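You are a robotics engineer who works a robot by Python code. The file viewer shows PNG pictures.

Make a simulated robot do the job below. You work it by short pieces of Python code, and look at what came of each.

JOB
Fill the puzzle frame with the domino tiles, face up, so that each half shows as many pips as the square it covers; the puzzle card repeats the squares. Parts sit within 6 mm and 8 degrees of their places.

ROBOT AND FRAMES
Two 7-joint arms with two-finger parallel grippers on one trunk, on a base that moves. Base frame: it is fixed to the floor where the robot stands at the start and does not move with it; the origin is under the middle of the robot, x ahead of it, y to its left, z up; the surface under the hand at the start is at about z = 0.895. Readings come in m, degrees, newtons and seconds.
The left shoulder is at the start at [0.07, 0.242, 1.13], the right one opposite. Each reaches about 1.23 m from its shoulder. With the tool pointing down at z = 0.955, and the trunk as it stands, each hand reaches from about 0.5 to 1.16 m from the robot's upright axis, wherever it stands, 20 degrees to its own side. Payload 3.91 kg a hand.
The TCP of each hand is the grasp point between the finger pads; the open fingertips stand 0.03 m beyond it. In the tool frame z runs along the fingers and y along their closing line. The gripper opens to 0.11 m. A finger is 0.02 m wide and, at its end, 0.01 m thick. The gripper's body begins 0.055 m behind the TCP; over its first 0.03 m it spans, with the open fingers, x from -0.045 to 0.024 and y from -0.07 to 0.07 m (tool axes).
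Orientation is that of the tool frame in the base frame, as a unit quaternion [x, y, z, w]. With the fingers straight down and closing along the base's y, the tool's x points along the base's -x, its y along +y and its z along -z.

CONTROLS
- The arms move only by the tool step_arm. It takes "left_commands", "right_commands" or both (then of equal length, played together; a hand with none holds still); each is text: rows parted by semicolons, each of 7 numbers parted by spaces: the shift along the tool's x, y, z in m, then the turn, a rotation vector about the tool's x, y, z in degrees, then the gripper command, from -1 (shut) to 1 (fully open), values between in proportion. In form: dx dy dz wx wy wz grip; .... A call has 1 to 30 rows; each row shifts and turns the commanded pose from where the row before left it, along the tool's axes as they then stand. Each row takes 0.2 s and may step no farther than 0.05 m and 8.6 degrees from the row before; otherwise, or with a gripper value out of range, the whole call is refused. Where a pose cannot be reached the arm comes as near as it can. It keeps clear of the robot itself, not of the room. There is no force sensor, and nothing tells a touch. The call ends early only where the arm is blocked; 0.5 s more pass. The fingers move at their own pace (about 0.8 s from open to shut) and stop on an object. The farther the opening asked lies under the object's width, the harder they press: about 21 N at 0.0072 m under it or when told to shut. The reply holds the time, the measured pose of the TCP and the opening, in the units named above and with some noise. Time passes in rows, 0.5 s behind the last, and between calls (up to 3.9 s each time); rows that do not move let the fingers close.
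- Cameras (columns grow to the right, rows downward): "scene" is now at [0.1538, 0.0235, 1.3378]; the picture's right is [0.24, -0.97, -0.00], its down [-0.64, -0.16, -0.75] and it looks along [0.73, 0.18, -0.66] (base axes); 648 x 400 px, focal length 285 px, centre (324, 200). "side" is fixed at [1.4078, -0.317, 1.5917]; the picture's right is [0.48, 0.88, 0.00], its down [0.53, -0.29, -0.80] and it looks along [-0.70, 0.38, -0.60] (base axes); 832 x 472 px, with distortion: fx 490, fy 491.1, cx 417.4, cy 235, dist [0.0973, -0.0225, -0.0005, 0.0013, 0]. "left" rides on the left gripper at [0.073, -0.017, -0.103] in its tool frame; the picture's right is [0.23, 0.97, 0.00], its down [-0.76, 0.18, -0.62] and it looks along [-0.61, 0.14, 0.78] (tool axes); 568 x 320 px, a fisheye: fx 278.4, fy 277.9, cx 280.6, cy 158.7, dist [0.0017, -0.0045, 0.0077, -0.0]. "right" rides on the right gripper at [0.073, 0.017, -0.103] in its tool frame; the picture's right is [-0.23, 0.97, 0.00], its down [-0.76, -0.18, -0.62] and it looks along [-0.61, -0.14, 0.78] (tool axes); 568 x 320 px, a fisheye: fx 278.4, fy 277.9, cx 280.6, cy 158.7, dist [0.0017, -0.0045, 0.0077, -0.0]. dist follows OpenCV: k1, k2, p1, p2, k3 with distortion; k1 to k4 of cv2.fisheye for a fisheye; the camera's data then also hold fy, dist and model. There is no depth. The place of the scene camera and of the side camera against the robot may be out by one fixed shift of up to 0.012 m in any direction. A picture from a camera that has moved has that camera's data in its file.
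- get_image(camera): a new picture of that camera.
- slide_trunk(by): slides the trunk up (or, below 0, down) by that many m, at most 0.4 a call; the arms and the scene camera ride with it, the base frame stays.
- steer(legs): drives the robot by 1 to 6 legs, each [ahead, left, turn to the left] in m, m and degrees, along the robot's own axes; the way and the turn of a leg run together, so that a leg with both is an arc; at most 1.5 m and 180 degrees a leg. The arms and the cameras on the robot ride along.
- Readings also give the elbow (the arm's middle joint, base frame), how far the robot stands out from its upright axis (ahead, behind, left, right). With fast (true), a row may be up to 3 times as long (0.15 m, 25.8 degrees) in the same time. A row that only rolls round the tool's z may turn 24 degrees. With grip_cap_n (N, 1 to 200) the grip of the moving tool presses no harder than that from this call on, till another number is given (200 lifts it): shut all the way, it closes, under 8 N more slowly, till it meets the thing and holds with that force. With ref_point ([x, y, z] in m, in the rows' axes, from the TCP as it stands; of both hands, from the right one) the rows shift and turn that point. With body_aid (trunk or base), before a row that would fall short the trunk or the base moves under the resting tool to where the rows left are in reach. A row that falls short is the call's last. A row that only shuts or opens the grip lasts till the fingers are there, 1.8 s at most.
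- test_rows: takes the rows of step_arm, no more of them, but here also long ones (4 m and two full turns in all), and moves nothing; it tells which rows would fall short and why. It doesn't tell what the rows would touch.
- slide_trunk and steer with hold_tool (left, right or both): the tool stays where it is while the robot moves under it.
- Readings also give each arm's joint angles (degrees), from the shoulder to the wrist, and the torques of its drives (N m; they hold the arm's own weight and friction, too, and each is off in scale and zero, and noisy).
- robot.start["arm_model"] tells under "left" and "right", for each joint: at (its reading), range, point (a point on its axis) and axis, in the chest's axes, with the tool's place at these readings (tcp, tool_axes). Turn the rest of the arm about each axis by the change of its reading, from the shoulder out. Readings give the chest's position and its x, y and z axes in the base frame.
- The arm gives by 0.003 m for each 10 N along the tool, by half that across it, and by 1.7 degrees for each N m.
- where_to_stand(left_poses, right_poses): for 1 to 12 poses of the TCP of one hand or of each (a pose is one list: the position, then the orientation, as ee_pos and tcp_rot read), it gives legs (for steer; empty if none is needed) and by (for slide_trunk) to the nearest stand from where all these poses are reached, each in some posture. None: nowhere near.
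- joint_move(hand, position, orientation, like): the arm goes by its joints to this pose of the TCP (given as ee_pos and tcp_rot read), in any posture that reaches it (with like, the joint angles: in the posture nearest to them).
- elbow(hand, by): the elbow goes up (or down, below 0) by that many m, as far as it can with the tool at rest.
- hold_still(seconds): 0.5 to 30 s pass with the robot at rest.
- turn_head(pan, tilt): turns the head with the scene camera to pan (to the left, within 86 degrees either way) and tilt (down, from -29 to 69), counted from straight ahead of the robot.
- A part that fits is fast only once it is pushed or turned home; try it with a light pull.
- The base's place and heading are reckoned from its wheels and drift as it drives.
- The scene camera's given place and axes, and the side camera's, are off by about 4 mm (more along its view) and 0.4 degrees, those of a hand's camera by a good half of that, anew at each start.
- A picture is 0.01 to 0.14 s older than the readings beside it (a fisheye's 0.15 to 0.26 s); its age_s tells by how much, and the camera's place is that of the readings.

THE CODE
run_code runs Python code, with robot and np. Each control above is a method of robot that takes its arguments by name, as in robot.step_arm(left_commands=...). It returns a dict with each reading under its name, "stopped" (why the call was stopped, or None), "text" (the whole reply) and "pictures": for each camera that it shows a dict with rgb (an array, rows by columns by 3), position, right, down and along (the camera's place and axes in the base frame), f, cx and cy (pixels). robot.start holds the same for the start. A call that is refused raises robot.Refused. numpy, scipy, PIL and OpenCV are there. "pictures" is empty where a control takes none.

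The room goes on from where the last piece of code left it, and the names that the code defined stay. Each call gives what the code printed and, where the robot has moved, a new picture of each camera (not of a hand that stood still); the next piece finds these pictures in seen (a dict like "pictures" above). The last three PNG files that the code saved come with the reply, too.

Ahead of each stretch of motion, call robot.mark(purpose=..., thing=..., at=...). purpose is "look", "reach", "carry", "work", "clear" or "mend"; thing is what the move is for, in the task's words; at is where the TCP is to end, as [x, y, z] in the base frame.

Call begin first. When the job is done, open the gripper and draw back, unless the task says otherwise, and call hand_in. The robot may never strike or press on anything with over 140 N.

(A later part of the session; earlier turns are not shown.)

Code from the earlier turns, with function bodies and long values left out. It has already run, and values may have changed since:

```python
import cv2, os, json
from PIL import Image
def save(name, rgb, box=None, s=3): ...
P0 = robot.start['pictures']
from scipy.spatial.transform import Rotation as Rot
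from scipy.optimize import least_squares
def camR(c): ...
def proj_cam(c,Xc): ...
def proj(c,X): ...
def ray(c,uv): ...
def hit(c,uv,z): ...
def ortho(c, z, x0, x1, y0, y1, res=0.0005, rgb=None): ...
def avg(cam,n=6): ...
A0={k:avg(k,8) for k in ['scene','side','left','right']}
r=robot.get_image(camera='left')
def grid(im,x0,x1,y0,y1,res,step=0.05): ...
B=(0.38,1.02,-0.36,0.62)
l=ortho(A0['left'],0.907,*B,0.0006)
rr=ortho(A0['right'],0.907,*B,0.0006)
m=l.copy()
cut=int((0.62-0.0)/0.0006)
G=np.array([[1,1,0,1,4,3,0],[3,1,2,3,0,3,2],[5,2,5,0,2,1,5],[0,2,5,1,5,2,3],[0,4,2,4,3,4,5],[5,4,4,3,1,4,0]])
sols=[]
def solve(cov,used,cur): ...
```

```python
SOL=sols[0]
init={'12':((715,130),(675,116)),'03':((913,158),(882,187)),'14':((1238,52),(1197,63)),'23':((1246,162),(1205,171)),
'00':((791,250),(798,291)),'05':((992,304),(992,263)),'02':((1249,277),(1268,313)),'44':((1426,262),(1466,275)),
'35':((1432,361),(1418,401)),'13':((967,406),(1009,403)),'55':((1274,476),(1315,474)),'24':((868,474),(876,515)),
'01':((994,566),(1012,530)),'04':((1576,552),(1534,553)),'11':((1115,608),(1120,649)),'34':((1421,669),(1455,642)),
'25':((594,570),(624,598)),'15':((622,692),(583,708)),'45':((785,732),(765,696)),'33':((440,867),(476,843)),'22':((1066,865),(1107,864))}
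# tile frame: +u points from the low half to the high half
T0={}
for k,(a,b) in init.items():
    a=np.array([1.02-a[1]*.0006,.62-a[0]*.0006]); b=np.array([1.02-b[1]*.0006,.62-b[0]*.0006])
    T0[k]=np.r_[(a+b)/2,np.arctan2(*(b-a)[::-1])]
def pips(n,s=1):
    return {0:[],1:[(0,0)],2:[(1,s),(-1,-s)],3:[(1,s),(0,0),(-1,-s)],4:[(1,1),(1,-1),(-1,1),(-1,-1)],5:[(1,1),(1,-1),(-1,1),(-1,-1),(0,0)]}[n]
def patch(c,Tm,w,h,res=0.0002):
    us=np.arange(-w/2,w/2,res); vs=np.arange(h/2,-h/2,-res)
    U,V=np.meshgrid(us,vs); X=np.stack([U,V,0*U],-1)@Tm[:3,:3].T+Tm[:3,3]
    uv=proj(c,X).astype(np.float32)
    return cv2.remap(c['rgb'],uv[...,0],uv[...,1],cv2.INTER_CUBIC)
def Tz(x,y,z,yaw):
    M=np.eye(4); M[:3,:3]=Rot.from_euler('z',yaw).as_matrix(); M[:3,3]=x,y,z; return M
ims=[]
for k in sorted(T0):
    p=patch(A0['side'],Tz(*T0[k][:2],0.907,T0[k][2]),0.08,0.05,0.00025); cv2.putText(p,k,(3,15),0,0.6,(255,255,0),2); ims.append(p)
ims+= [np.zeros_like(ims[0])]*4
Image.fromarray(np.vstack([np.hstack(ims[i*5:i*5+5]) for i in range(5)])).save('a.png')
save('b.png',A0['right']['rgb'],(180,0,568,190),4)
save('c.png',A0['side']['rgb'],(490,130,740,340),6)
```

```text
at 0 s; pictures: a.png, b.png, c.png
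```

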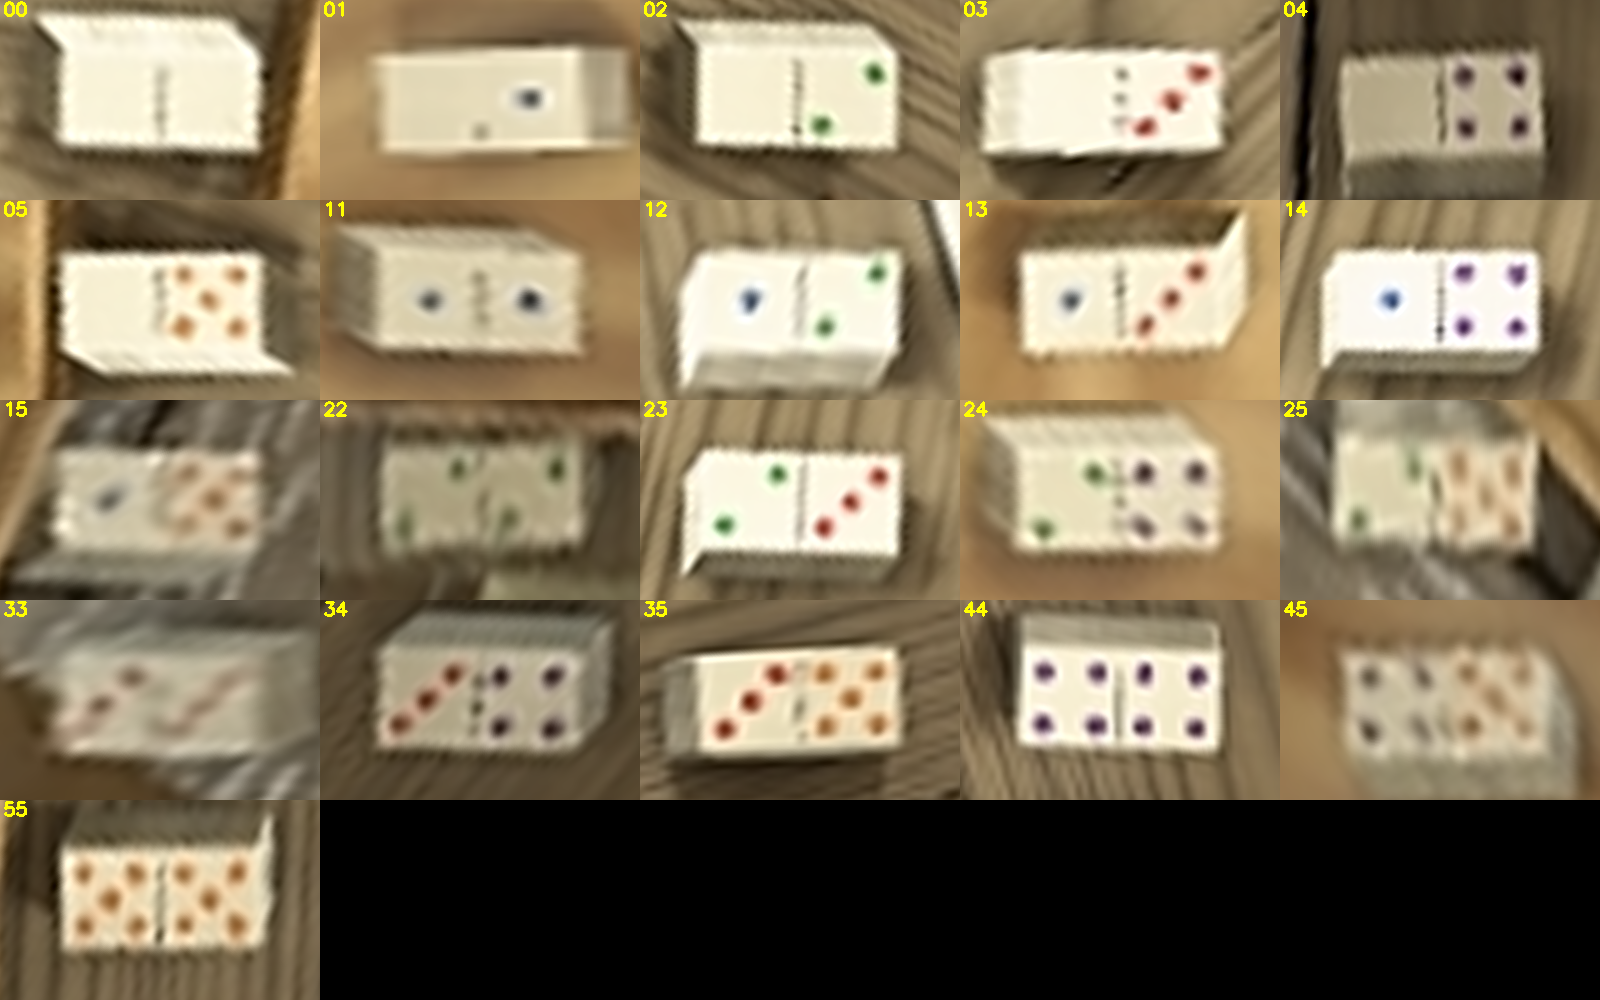

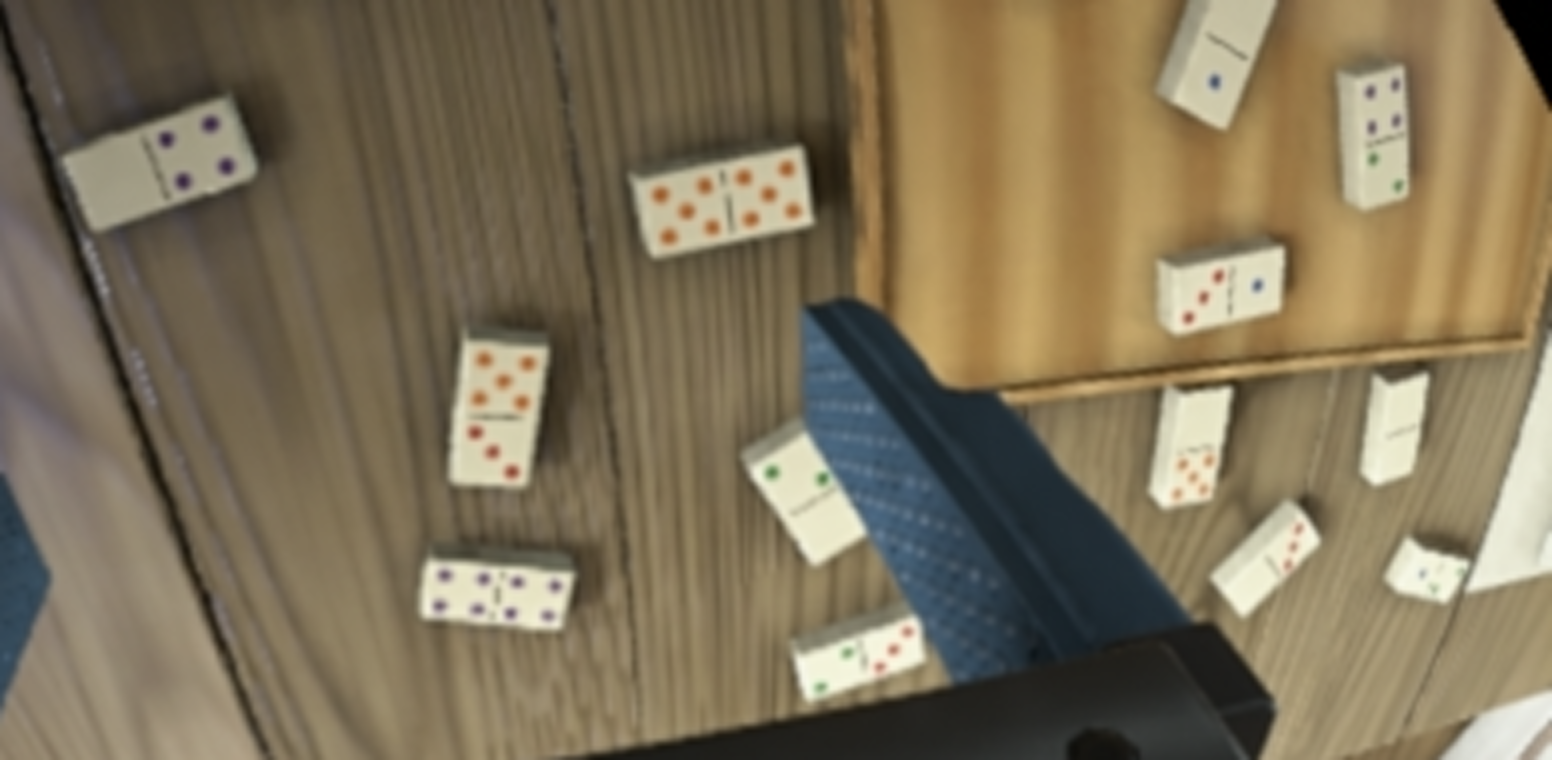

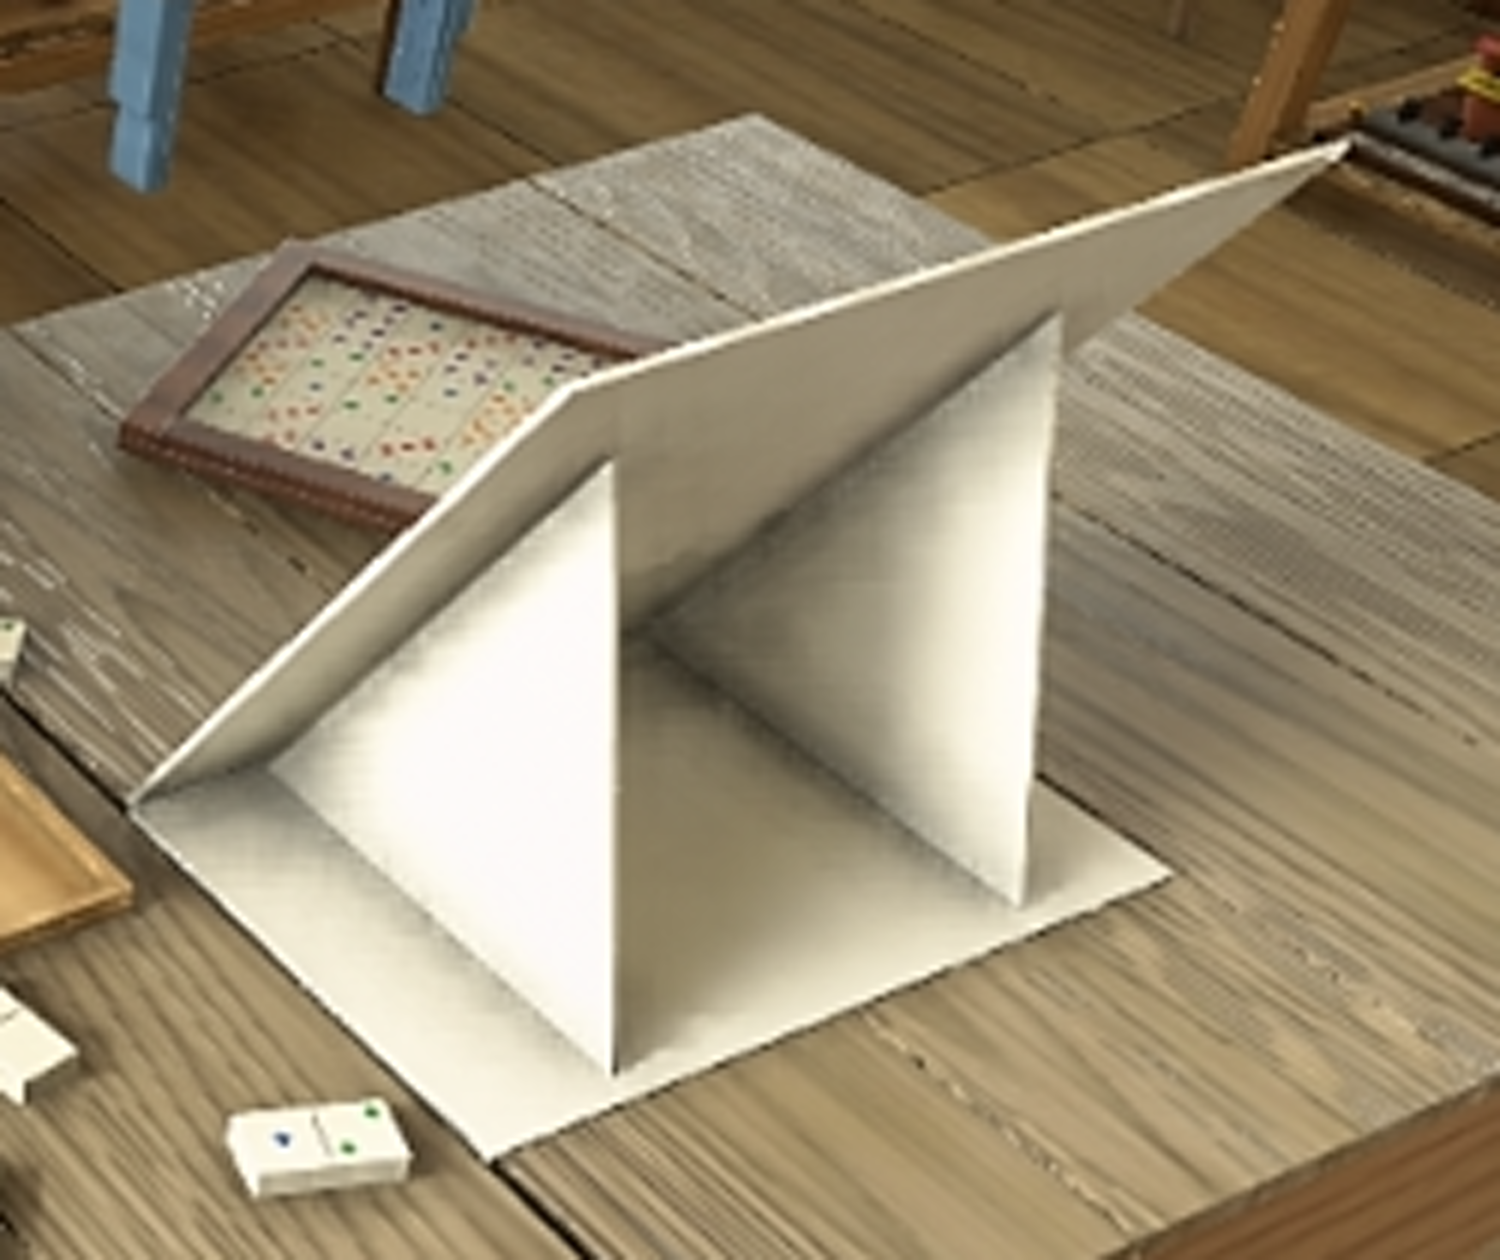

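```python
from scipy.special import erf
from scipy import ndimage as ndi
HC,PD,PR=0.0124,0.0065,0.0024
def tile_pts(k,hc=None,pd=None):
    hc=hc or HC; pd=pd or PD
    return np.array([(s*hc+a*pd,b*pd,0) for s,n in((-1,int(k[0])),(1,int(k[1]))) for a,b in pips(n)]).reshape(-1,3)
# frame axes: +u along the columns of the card, +v up the card (row 0 on top); origin at centre
FP,FD=0.0255,0.0067
def frame_pts(fp=None,fd=None):
    fp=fp or FP; fd=fd or FD
    return np.array([((c-3)*fp+a*fd,(2.5-r)*fp+b*fd,0) for r in range(6) for c in range(7) for a,b in pips(G[r,c])])
FCELL=[(r,c) for r in range(6) for c in range(7) for _ in pips(G[r,c])]
FN=np.array([G[r,c] for r,c in FCELL])
def app(M,p): return np.asarray(p)@M[:3,:3].T+M[:3,3]
def lum(c):
    if 'lum' not in c: c['lum']=c['rgb'].astype(np.float32)@np.array([.299,.587,.114],np.float32)
    return c['lum']
def fit_pip(c,M,p,win=0.0044,pr=None,blur=0.7):
    # returns picture point of the pip near plane point p, with quality
    pr=pr or PR
    L=lum(c); u0=proj(c,app(M,p)); e=1e-4
    J=np.stack([(proj(c,app(M,p+np.array(d)))-u0)/e for d in([e,0,0],[0,e,0])],1); Ji=np.linalg.inv(J)
    rad=int(np.ceil(np.abs(J).sum(1).max()*win))+2
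    u=u0.copy()
    for it in range(3):
        ci=np.round(u).astype(int)
        if ci[0]<2 or ci[1]<2 or ci[0]>L.shape[1]-3 or ci[1]>L.shape[0]-3: return None
        xs=np.arange(max(0,ci[0]-rad),min(L.shape[1],ci[0]+rad+1)); ys=np.arange(max(0,ci[1]-rad),min(L.shape[0],ci[1]+rad+1))
        X,Y=np.meshgrid(xs,ys); px=np.c_[X.ravel(),Y.ravel()].astype(float); val=L[Y.ravel(),X.ravel()]
        d=np.linalg.norm((px-u)@Ji.T,axis=1); w=np.clip((win-d)/(0.25*win),0,1); m=w>0
        if m.sum()<6: return None
        px=px[m]; val=val[m]; w=np.sqrt(w[m])
        def mod(q):
            dp=px-q; dd=dp@Ji.T; r=np.linalg.norm(dd,axis=1)+1e-9
            g=np.linalg.norm((dd/r[:,None])@Ji,axis=1)+1e-9
            return .5*(1+erf((pr-r)/g/(blur*1.414)))
        def res(q,full=False):
            A=np.c_[np.ones(len(px)),mod(q)]*w[:,None]; co=np.linalg.lstsq(A,val*w,rcond=None)[0]; r=A@co-val*w
            return (r,co) if full else r
        s=least_squares(res,u,x_scale=1,diff_step=1e-5,max_nfev=15)
        if np.linalg.norm(Ji@(s.x-u0))>0.004: return None
        done=np.linalg.norm(s.x-u)<0.1; u=s.x
        if done: break
    r,co=res(u,True)
    if co[1]>-15: return None
    return u,np.sqrt(np.sum(r**2)/np.sum(w**2))/-co[1],co
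def coarse(c,M,pts,rng=0.012,yaws=(0,),res=0.0005,face=None):
    # in-plane search of a pip pattern
    best=None; w=2*np.abs(pts[:,0]).max()+0.012; h=2*np.abs(pts[:,1]).max()+0.012
    if face: w,h=face
    nu,nv=int(w/res)//2*2+1,int(h/res)//2*2+1; n=int(rng/res)
    U,V=np.meshgrid((np.arange(nu)-nu//2)*res,(np.arange(nv)-nv//2)*res)
    t=np.ones((nv,nu),np.float32)
    for p in pts: t-=0.6*(np.hypot(U-p[0],V-p[1])<PR)
    if face:
        t-=0.5*((np.abs(U)<0.0005)&(np.abs(V)<0.009)); t[(np.abs(U)>2*HC)|(np.abs(V)>HC)]=0.6
    t=cv2.GaussianBlur(t,(0,0),1.5)
    U,V=np.meshgrid((np.arange(nu+2*n)-nu//2-n)*res,(np.arange(nv+2*n)-nv//2-n)*res)
    for y in yaws:
        Mm=M@Tz(0,0,0,np.radians(y)); uv=proj(c,app(Mm,np.stack([U,V,0*U],-1))).astype(np.float32)
        im=cv2.remap(lum(c),uv[...,0],uv[...,1],cv2.INTER_LINEAR,borderMode=cv2.BORDER_REPLICATE)
        s=cv2.matchTemplate(im,t,cv2.TM_CCOEFF_NORMED); i,j=np.unravel_index(s.argmax(),s.shape)
        if best is None or s.max()>best[0]: best=(s.max(),Mm@Tz((j-n)*res,(i-n)*res,0,0))
    return best
TRAY=['13','24','01','11','45']
OBS=[]
vis={'side':[k for k in T0 if k!='00'],'scene':['25','15','33','22','45','24','01','11','13','55','04','34'],'left':['24','13','05'],'right':['04','55','35','44','24','13','05','23']}
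dbg={}
for cam,ks in vis.items():
    c=A0[cam]; im=cv2.resize(c['rgb'],None,fx=3,fy=3,interpolation=cv2.INTER_CUBIC)
    for k in ks:
        pts=tile_pts(k); sc,M=coarse(c,Tz(*T0[k][:2],0.907+0.004*(k in TRAY),T0[k][2]),pts,0.02,(-4,-2,0,2,4),face=(0.054,0.029))
        n=0
        for i,p in enumerate(pts):
            r=fit_pip(c,M,p)
            if r and r[1]<0.25: OBS.append((cam,k,i,r[0])); n+=1; cv2.circle(im,tuple(np.round((r[0]+.5)*3-.5).astype(int)),1,(0,255,255),-1)
        print(cam,k,round(float(sc),2),n,len(pts),end=' | ')
    dbg[cam]=im
# frame
a=np.array([1.02-500*.0006,.62-189*.0006]); b=np.array([1.02-610*.0006,.62-249*.0006]); yaw=np.arctan2(*(b-a)[::-1]); print(np.degrees(yaw),np.linalg.norm(b-a)/3)
F0=Tz(*a,0.907,yaw)@Tz(3*FP,-2.5*FP,0,0); print(F0[:3,3])
Image.fromarray(np.vstack([patch(A0[k],F0,0.24,0.22,0.0004) for k in['left','scene']])).save('a.png')
Image.fromarray(dbg['side'][500:1350,600:1800]).save('b.png'); Image.fromarray(dbg['scene'][300:900,500:1700]).save('c.png')
```

```text
side 12 0.8 3 3 | side 03 0.87 3 3 | side 14 0.88 5 5 | side 23 0.88 5 5 | side 05 0.73 5 5 | side 02 0.83 2 2 | side 44 0.93 8 8 | side 35 0.89 8 8 | side 13 0.84 4 4 | side 55 0.81 10 10 | side 24 0.76 6 6 | side 01 0.91 1 1 | side 04 0.92 4 4 | side 11 0.87 2 2 | side 34 0.85 7 7 | side 25 0.75 7 7 | side 15 0.82 3 6 | side 45 0.77 8 9 | side 33 0.76 0 6 | side 22 0.89 4 4 | scene 25 0.71 7 7 | scene 15 0.82 6 6 | scene 33 0.85 6 6 | scene 22 0.84 4 4 | scene 45 0.74 9 9 | scene 24 0.8 6 6 | scene 01 0.86 1 1 | scene 11 0.87 2 2 | scene 13 0.85 2 4 | scene 55 0.72 10 10 | scene 04 0.87 4 4 | scene 34 0.87 7 7 | left 24 0.9 6 6 | left 13 0.94 4 4 | left 05 0.86 5 5 | right 04 0.94 4 4 | right 55 0.85 10 10 | right 35 0.88 8 8 | right 44 0.9 8 8 | right 24 0.73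 6 6 | right 13 0.87 4 4 | right 05 0.71 5 5 | right 23 0.88 5 5 | -151.38954033403473 0.02505992817228332
[0.62231417 0.52593365 0.907     ]
at 0 s; pictures: a.png, b.png, c.png
```

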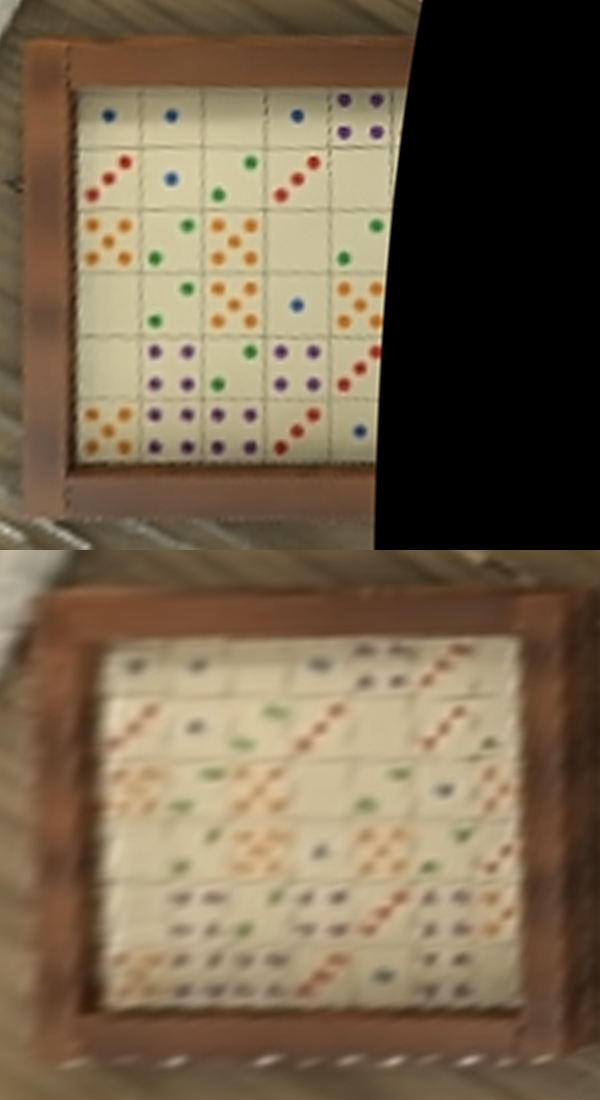

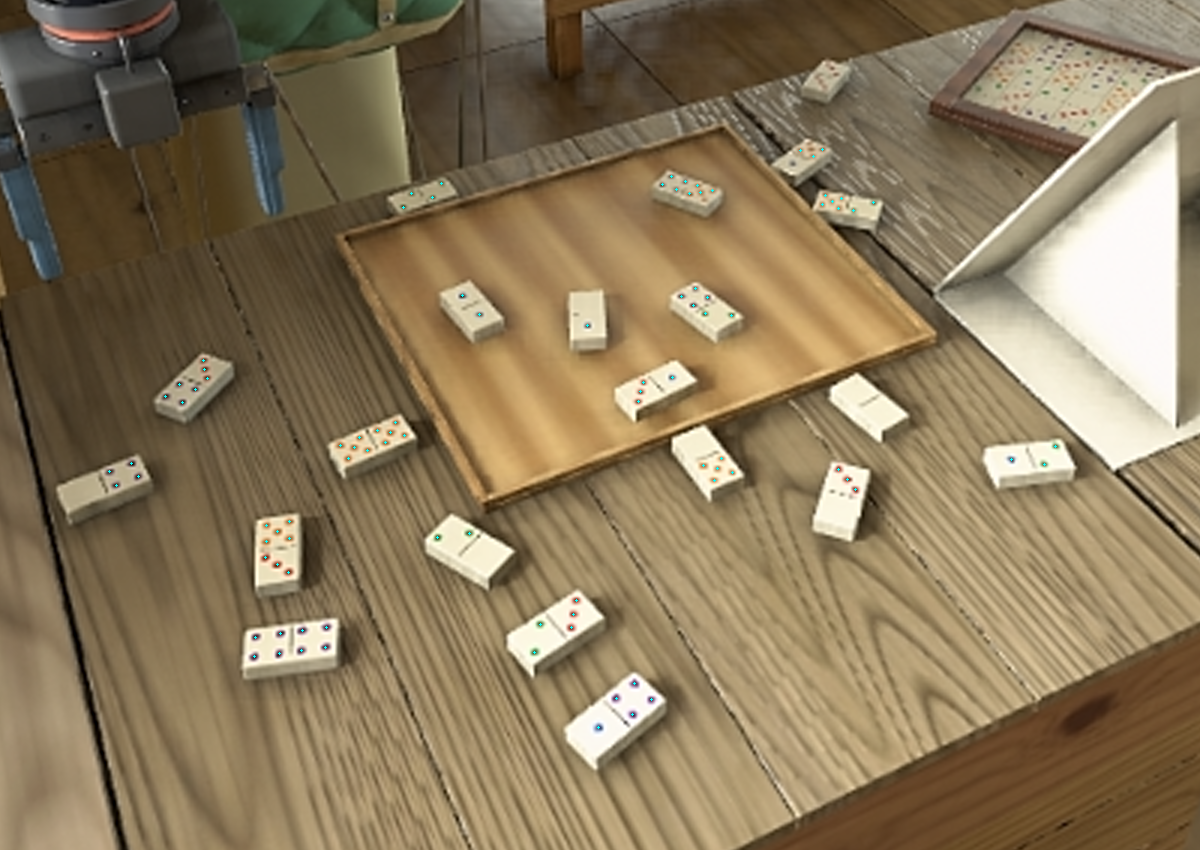

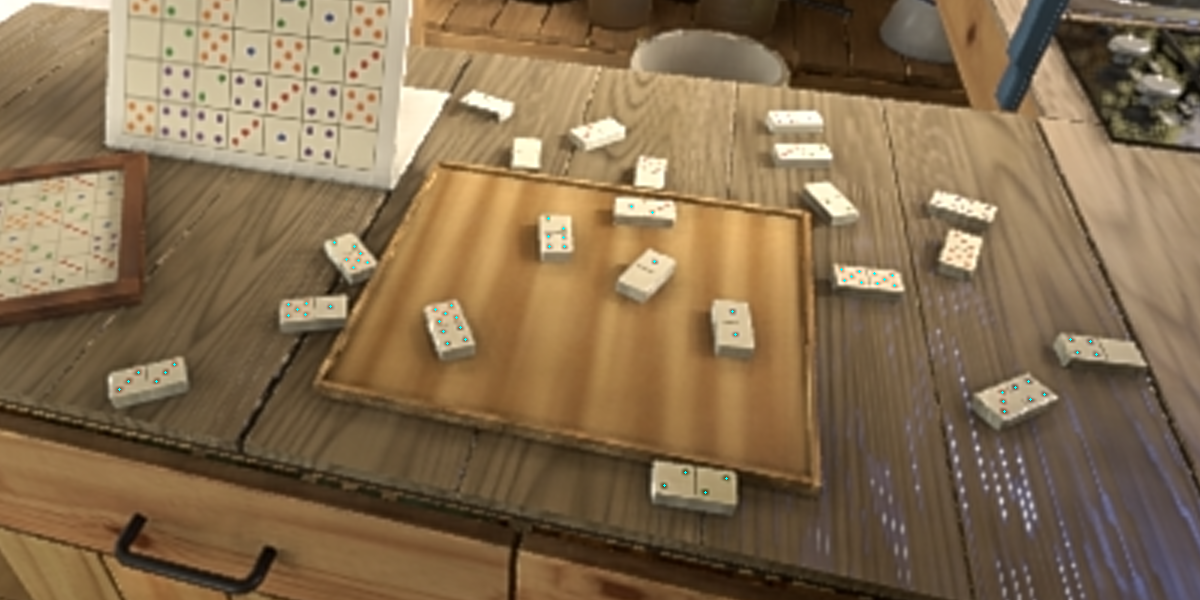

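```python
OBS=[o for o in OBS if o[1]!='F']
fpts=frame_pts()
for cam in ['left','scene','side']:
    c=A0[cam]; Mi=F0.copy(); Mi[2,3]=0.9
    sel=[i for i,(r,cc) in enumerate(FCELL) if (cam=='left' and cc<=4) or (cam=='scene' and cc<=5 and FN[i]<5) or (cam=='side' and cc>=3 and r>=1 and FN[i]<5)]
    sc,M=coarse(c,Mi,fpts[sel],0.035,(-2,-1,0,1,2)); n=0
    for i in sel:
        r=fit_pip(c,M,fpts[i])
        if r and r[1]<0.25: OBS.append((cam,'F',i,r[0])); n+=1
    print(cam,sc,n,len(sel),M[:3,3])
cams=['side','scene','left','right']; TK=[k for k in T0 if k!='00']
def adjcam(c,q):
    d=dict(c); R=camR(c)@Rot.from_rotvec(q[3:]).as_matrix().T
    d['position']=c['position']+q[:3]; d['right'],d['down'],d['along']=R; return d
def unpack(x):
    C={k:adjcam(A0[k],x[6*i:6*i+6]) for i,k in enumerate(cams)}
    g=x[24:35]; Tt=np.eye(4); Tt[:3,:3]=Rot.from_rotvec([g[0],g[1],0]).as_matrix(); Tt[:3,3]=np.array([.7,.2,g[2]])-Tt[:3,:3]@np.array([.7,.2,0])
    Ms={k:Tt@Tz(x[38+3*i],x[39+3*i],g[3]*(k in TRAY),x[40+3*i]) for i,k in enumerate(TK)}
    Ms['F']=Tt@Tz(x[35],x[36],g[4],x[37])
    return C,Ms,g
def resid(x):
    C,Ms,g=unpack(x); P={k:app(Ms[k],tile_pts(k,g[5],g[6])) for k in TK}; P['F']=app(Ms['F'],frame_pts(g[7],g[8]))
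    r=[]
    for cam in cams:
        o=[o for o in OBS if o[0]==cam]
        r.append((proj(C[cam],np.array([P[a[1]][a[2]] for a in o]))-np.array([a[3] for a in o])).ravel()/(0.15 if cam in('left','right') else 0.25))
    for i,cam in enumerate(cams):
        s=(0.008,0.007) if i<2 else (0.0025,0.004)
        r.append(x[6*i:6*i+3]/s[0]); r.append(x[6*i+3:6*i+6]/s[1])
    r.append(g[:2]/0.01); r.append(g[9:])
    for i,k in enumerate(TK): r.append([(x[40+3*i]-T0[k][2])/0.03])
    return np.concatenate(r)
x0=np.r_[np.zeros(24),0,0,0.907,0.004,-0.008,HC,PD,FP,FD,0,0,F0[0,3],F0[1,3],yaw,np.concatenate([T0[k] for k in TK])]
s=least_squares(resid,x0,loss='soft_l1',x_scale='jac'); C1,M1,g=unpack(s.x)
sd=np.sqrt(np.diag(np.linalg.inv(s.jac.T@s.jac)))
np.set_printoptions(precision=4,suppress=True,linewidth=160)
print('rms',np.sqrt(np.mean(s.fun**2)))
for i,cam in enumerate(cams): print(cam,s.x[6*i:6*i+3]*1000,np.degrees(s.x[6*i+3:6*i+6]))
print('g',g*1000); print('sd',sd[24:35]*1000)
def yawof(M): return np.degrees(np.arctan2(M[1,0],M[0,0]))
for k in M1: print(k,M1[k][:3,3],round(yawof(M1[k]),1))
def tri(obs):
    A=np.zeros((3,3)); b=np.zeros(3)
    for c,uv in obs:
        d=ray(c,uv)[0]; Q=np.eye(3)-np.outer(d,d); A+=Q; b+=Q@c['position']
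    X=np.linalg.solve(A,b); return X,[np.round(proj(c,X)-uv,1) for c,uv in obs]
def up(box,s,u,v): return np.array([box[0]+(u+.5)/s-.5,box[1]+(v+.5)/s-.5])
print('card top right',tri([(C1['side'],up((490,130),6,570,385)),(C1['scene'],up((110,30),5,998,75))]))
print('card bot right',tri([(C1['side'],up((490,130),6,130,805)),(C1['scene'],up((110,30),5,937,662)),(C1['left'],up((0,0),3,595,232))]))
print('card bot left',tri([(C1['scene'],up((110,30),5,460,592)),(C1['left'],up((0,0),3,1205,376))]))
print('card base far right',tri([(C1['side'],up((490,130),6,492,1157)),(C1['scene'],up((110,30),5,1035,503))]))
```

```text
left 0.5076724 72 73 [0.62395024 0.53024332 0.9       ]
scene 0.20174204 30 65 [0.62379063 0.52844763 0.9       ]
side 0.1622655 2 36 [0.63025513 0.53539098 0.9       ]
rms 0.3563413686718977
side [-5.0603 -4.9553  0.6415] [-0.0001  0.0287  0.075 ]
scene [-6.1607 -5.1584  6.8648] [ 0.0635  0.0271 -0.2196]
left [ 0.478   0.1656 -0.5416] [-0.0989 -0.0468 -0.0244]
right [ 0.4311  0.6949 -0.0419] [0.084  0.0225 0.1325]
g [ -1.4628   0.8529 906.2482   5.991   -3.8553  12.515    6.5979  25.5476   6.596   -0.       0.    ]
sd [   2.4586    2.4531    2.6014    0.1328    0.3877    0.0742    0.0414    0.1504    0.0446 1000.     1000.    ]
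12 [0.9389 0.199  0.906 ] 70.9
03 [0.9091 0.0773 0.9062] 133.3
14 [ 0.9789 -0.1156  0.9065] 104.6
23 [ 0.9136 -0.1202  0.9065] 100.9
05 [0.8426 0.0198 0.9064] -0.6
02 [ 0.8369 -0.1404  0.9066] -152.4
44 [ 0.8526 -0.2532  0.9068] -109.5
35 [ 0.7847 -0.2406  0.9068] 162.4
13 [0.7756 0.0191 0.9124] -84.4
55 [ 0.7284 -0.1621  0.9068] -86.6
24 [0.722  0.0886 0.9124] -168.4
01 [0.6902 0.0105 0.9125] -26.6
04 [ 0.6829 -0.3185  0.907 ] 93.6
11 [ 0.6425 -0.0581  0.9127] -173.7
34 [ 0.6192 -0.2481  0.907 ] -52.5
25 [0.6633 0.2501 0.9062] -134.8
15 [0.5916 0.2544 0.9063] 111.6
45 [0.592  0.1464 0.9124] 30.0
33 [0.4962 0.3415 0.9062] -57.1
22 [ 0.4948 -0.0379  0.9068] -87.3
F [0.6246 0.528  0.902 ] -151.5
card top right (array([0.9241, 0.2479, 1.1595]), [array([-0.2,  0.3]), array([-0.1, -0.2])])
card bot right (array([0.7739, 0.2506, 0.898 ]), [array([-0.3,  0.1]), array([-0.2,  0. ]), array([0. , 0.4])])
card bot left (array([0.7793, 0.552 , 0.8974]), [array([-0.4, -0.1]), array([-0.7,  0. ])])
card base far right (array([0.966 , 0.2451, 0.8979]), [array([-0.3,  0.2]), array([-0.1, -0.1])])
at 0 s; pictures: none, as the robot has not moved
```

```python
HC,PD,FP,FD=g[5],g[6],g[7],g[8]
B=(0.44,1.02,-0.36,0.40)
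Image.fromarray(grid(ortho(C1['side'],0.906,*B,0.0005),*B,0.0005)).save('a.png')
Image.fromarray(grid(ortho(C1['scene'],0.906,*B,0.0005),*B,0.0005)).save('b.png')
def Rtool(psi,tilt=(0,0,0)):
    # psi = 0: start attitude (camera on the robot's side); tilt: rotation vector in base axes, degrees
    return Rot.from_rotvec(np.radians(tilt)).as_matrix()@Rot.from_euler('z',psi,degrees=True).as_matrix()@np.diag([-1.,1,-1])
def rows_from(p0,R0,way):
    out=[]
    for p,R,gp in way:
        d=R0.T@(p-p0); w=np.degrees(Rot.from_matrix(R0.T@R).as_rotvec())
        out.append('%.6f %.6f %.6f %.4f %.4f %.4f %.4f'%(*d,*w,gp)); p0,R0=p,R
    return '; '.join(out)
pL=np.array(robot.start['left_ee_pos']); RL=Rtool(0)
r=robot.test_rows(left_commands=rows_from(pL,RL,[(np.array([0.62,0.3,1.0]),Rtool(0),1),(np.array([0.683,-0.1,0.98]),Rtool(0),1)]))
print(r)
r=robot.test_rows(left_commands=rows_from(pL,RL,[(np.array([0.62,0.3,1.0]),Rtool(0),1),(np.array([0.683,-0.32,0.93]),Rtool(0),1)]))
print(r['text'])
for uv in [(55,110),(100,110),(140,130),(20,150),(30,400)]: print(uv,hit(C1['side'],uv,0.895))
save('c.png',A0['side']['rgb'],(0,0,420,472),3)
```

```text
{'stopped': None, 'text': 'every row is in reach', 'every row is in reach': '', 'pictures': {}}
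left hand would fall short: row 2 (row 2: the arm would meet the other arm; short by 0.18 m and 0.0 degrees; the last pose is in reach with the trunk moved by 0.1 m; with body_aid the robot looks for a place from which the rows are in reach)
(55, 110) [[-0.6217 -0.6202  0.895 ]]
(100, 110) [[-0.5623 -0.4932  0.895 ]]
(140, 130) [[-0.336  -0.3927  0.895 ]]
(20, 150) [[-0.3326 -0.6992  0.895 ]]
(30, 400) [[ 0.672  -0.6251  0.895 ]]
at 0 s; pictures: scene, side, a.png, b.png, c.png
```

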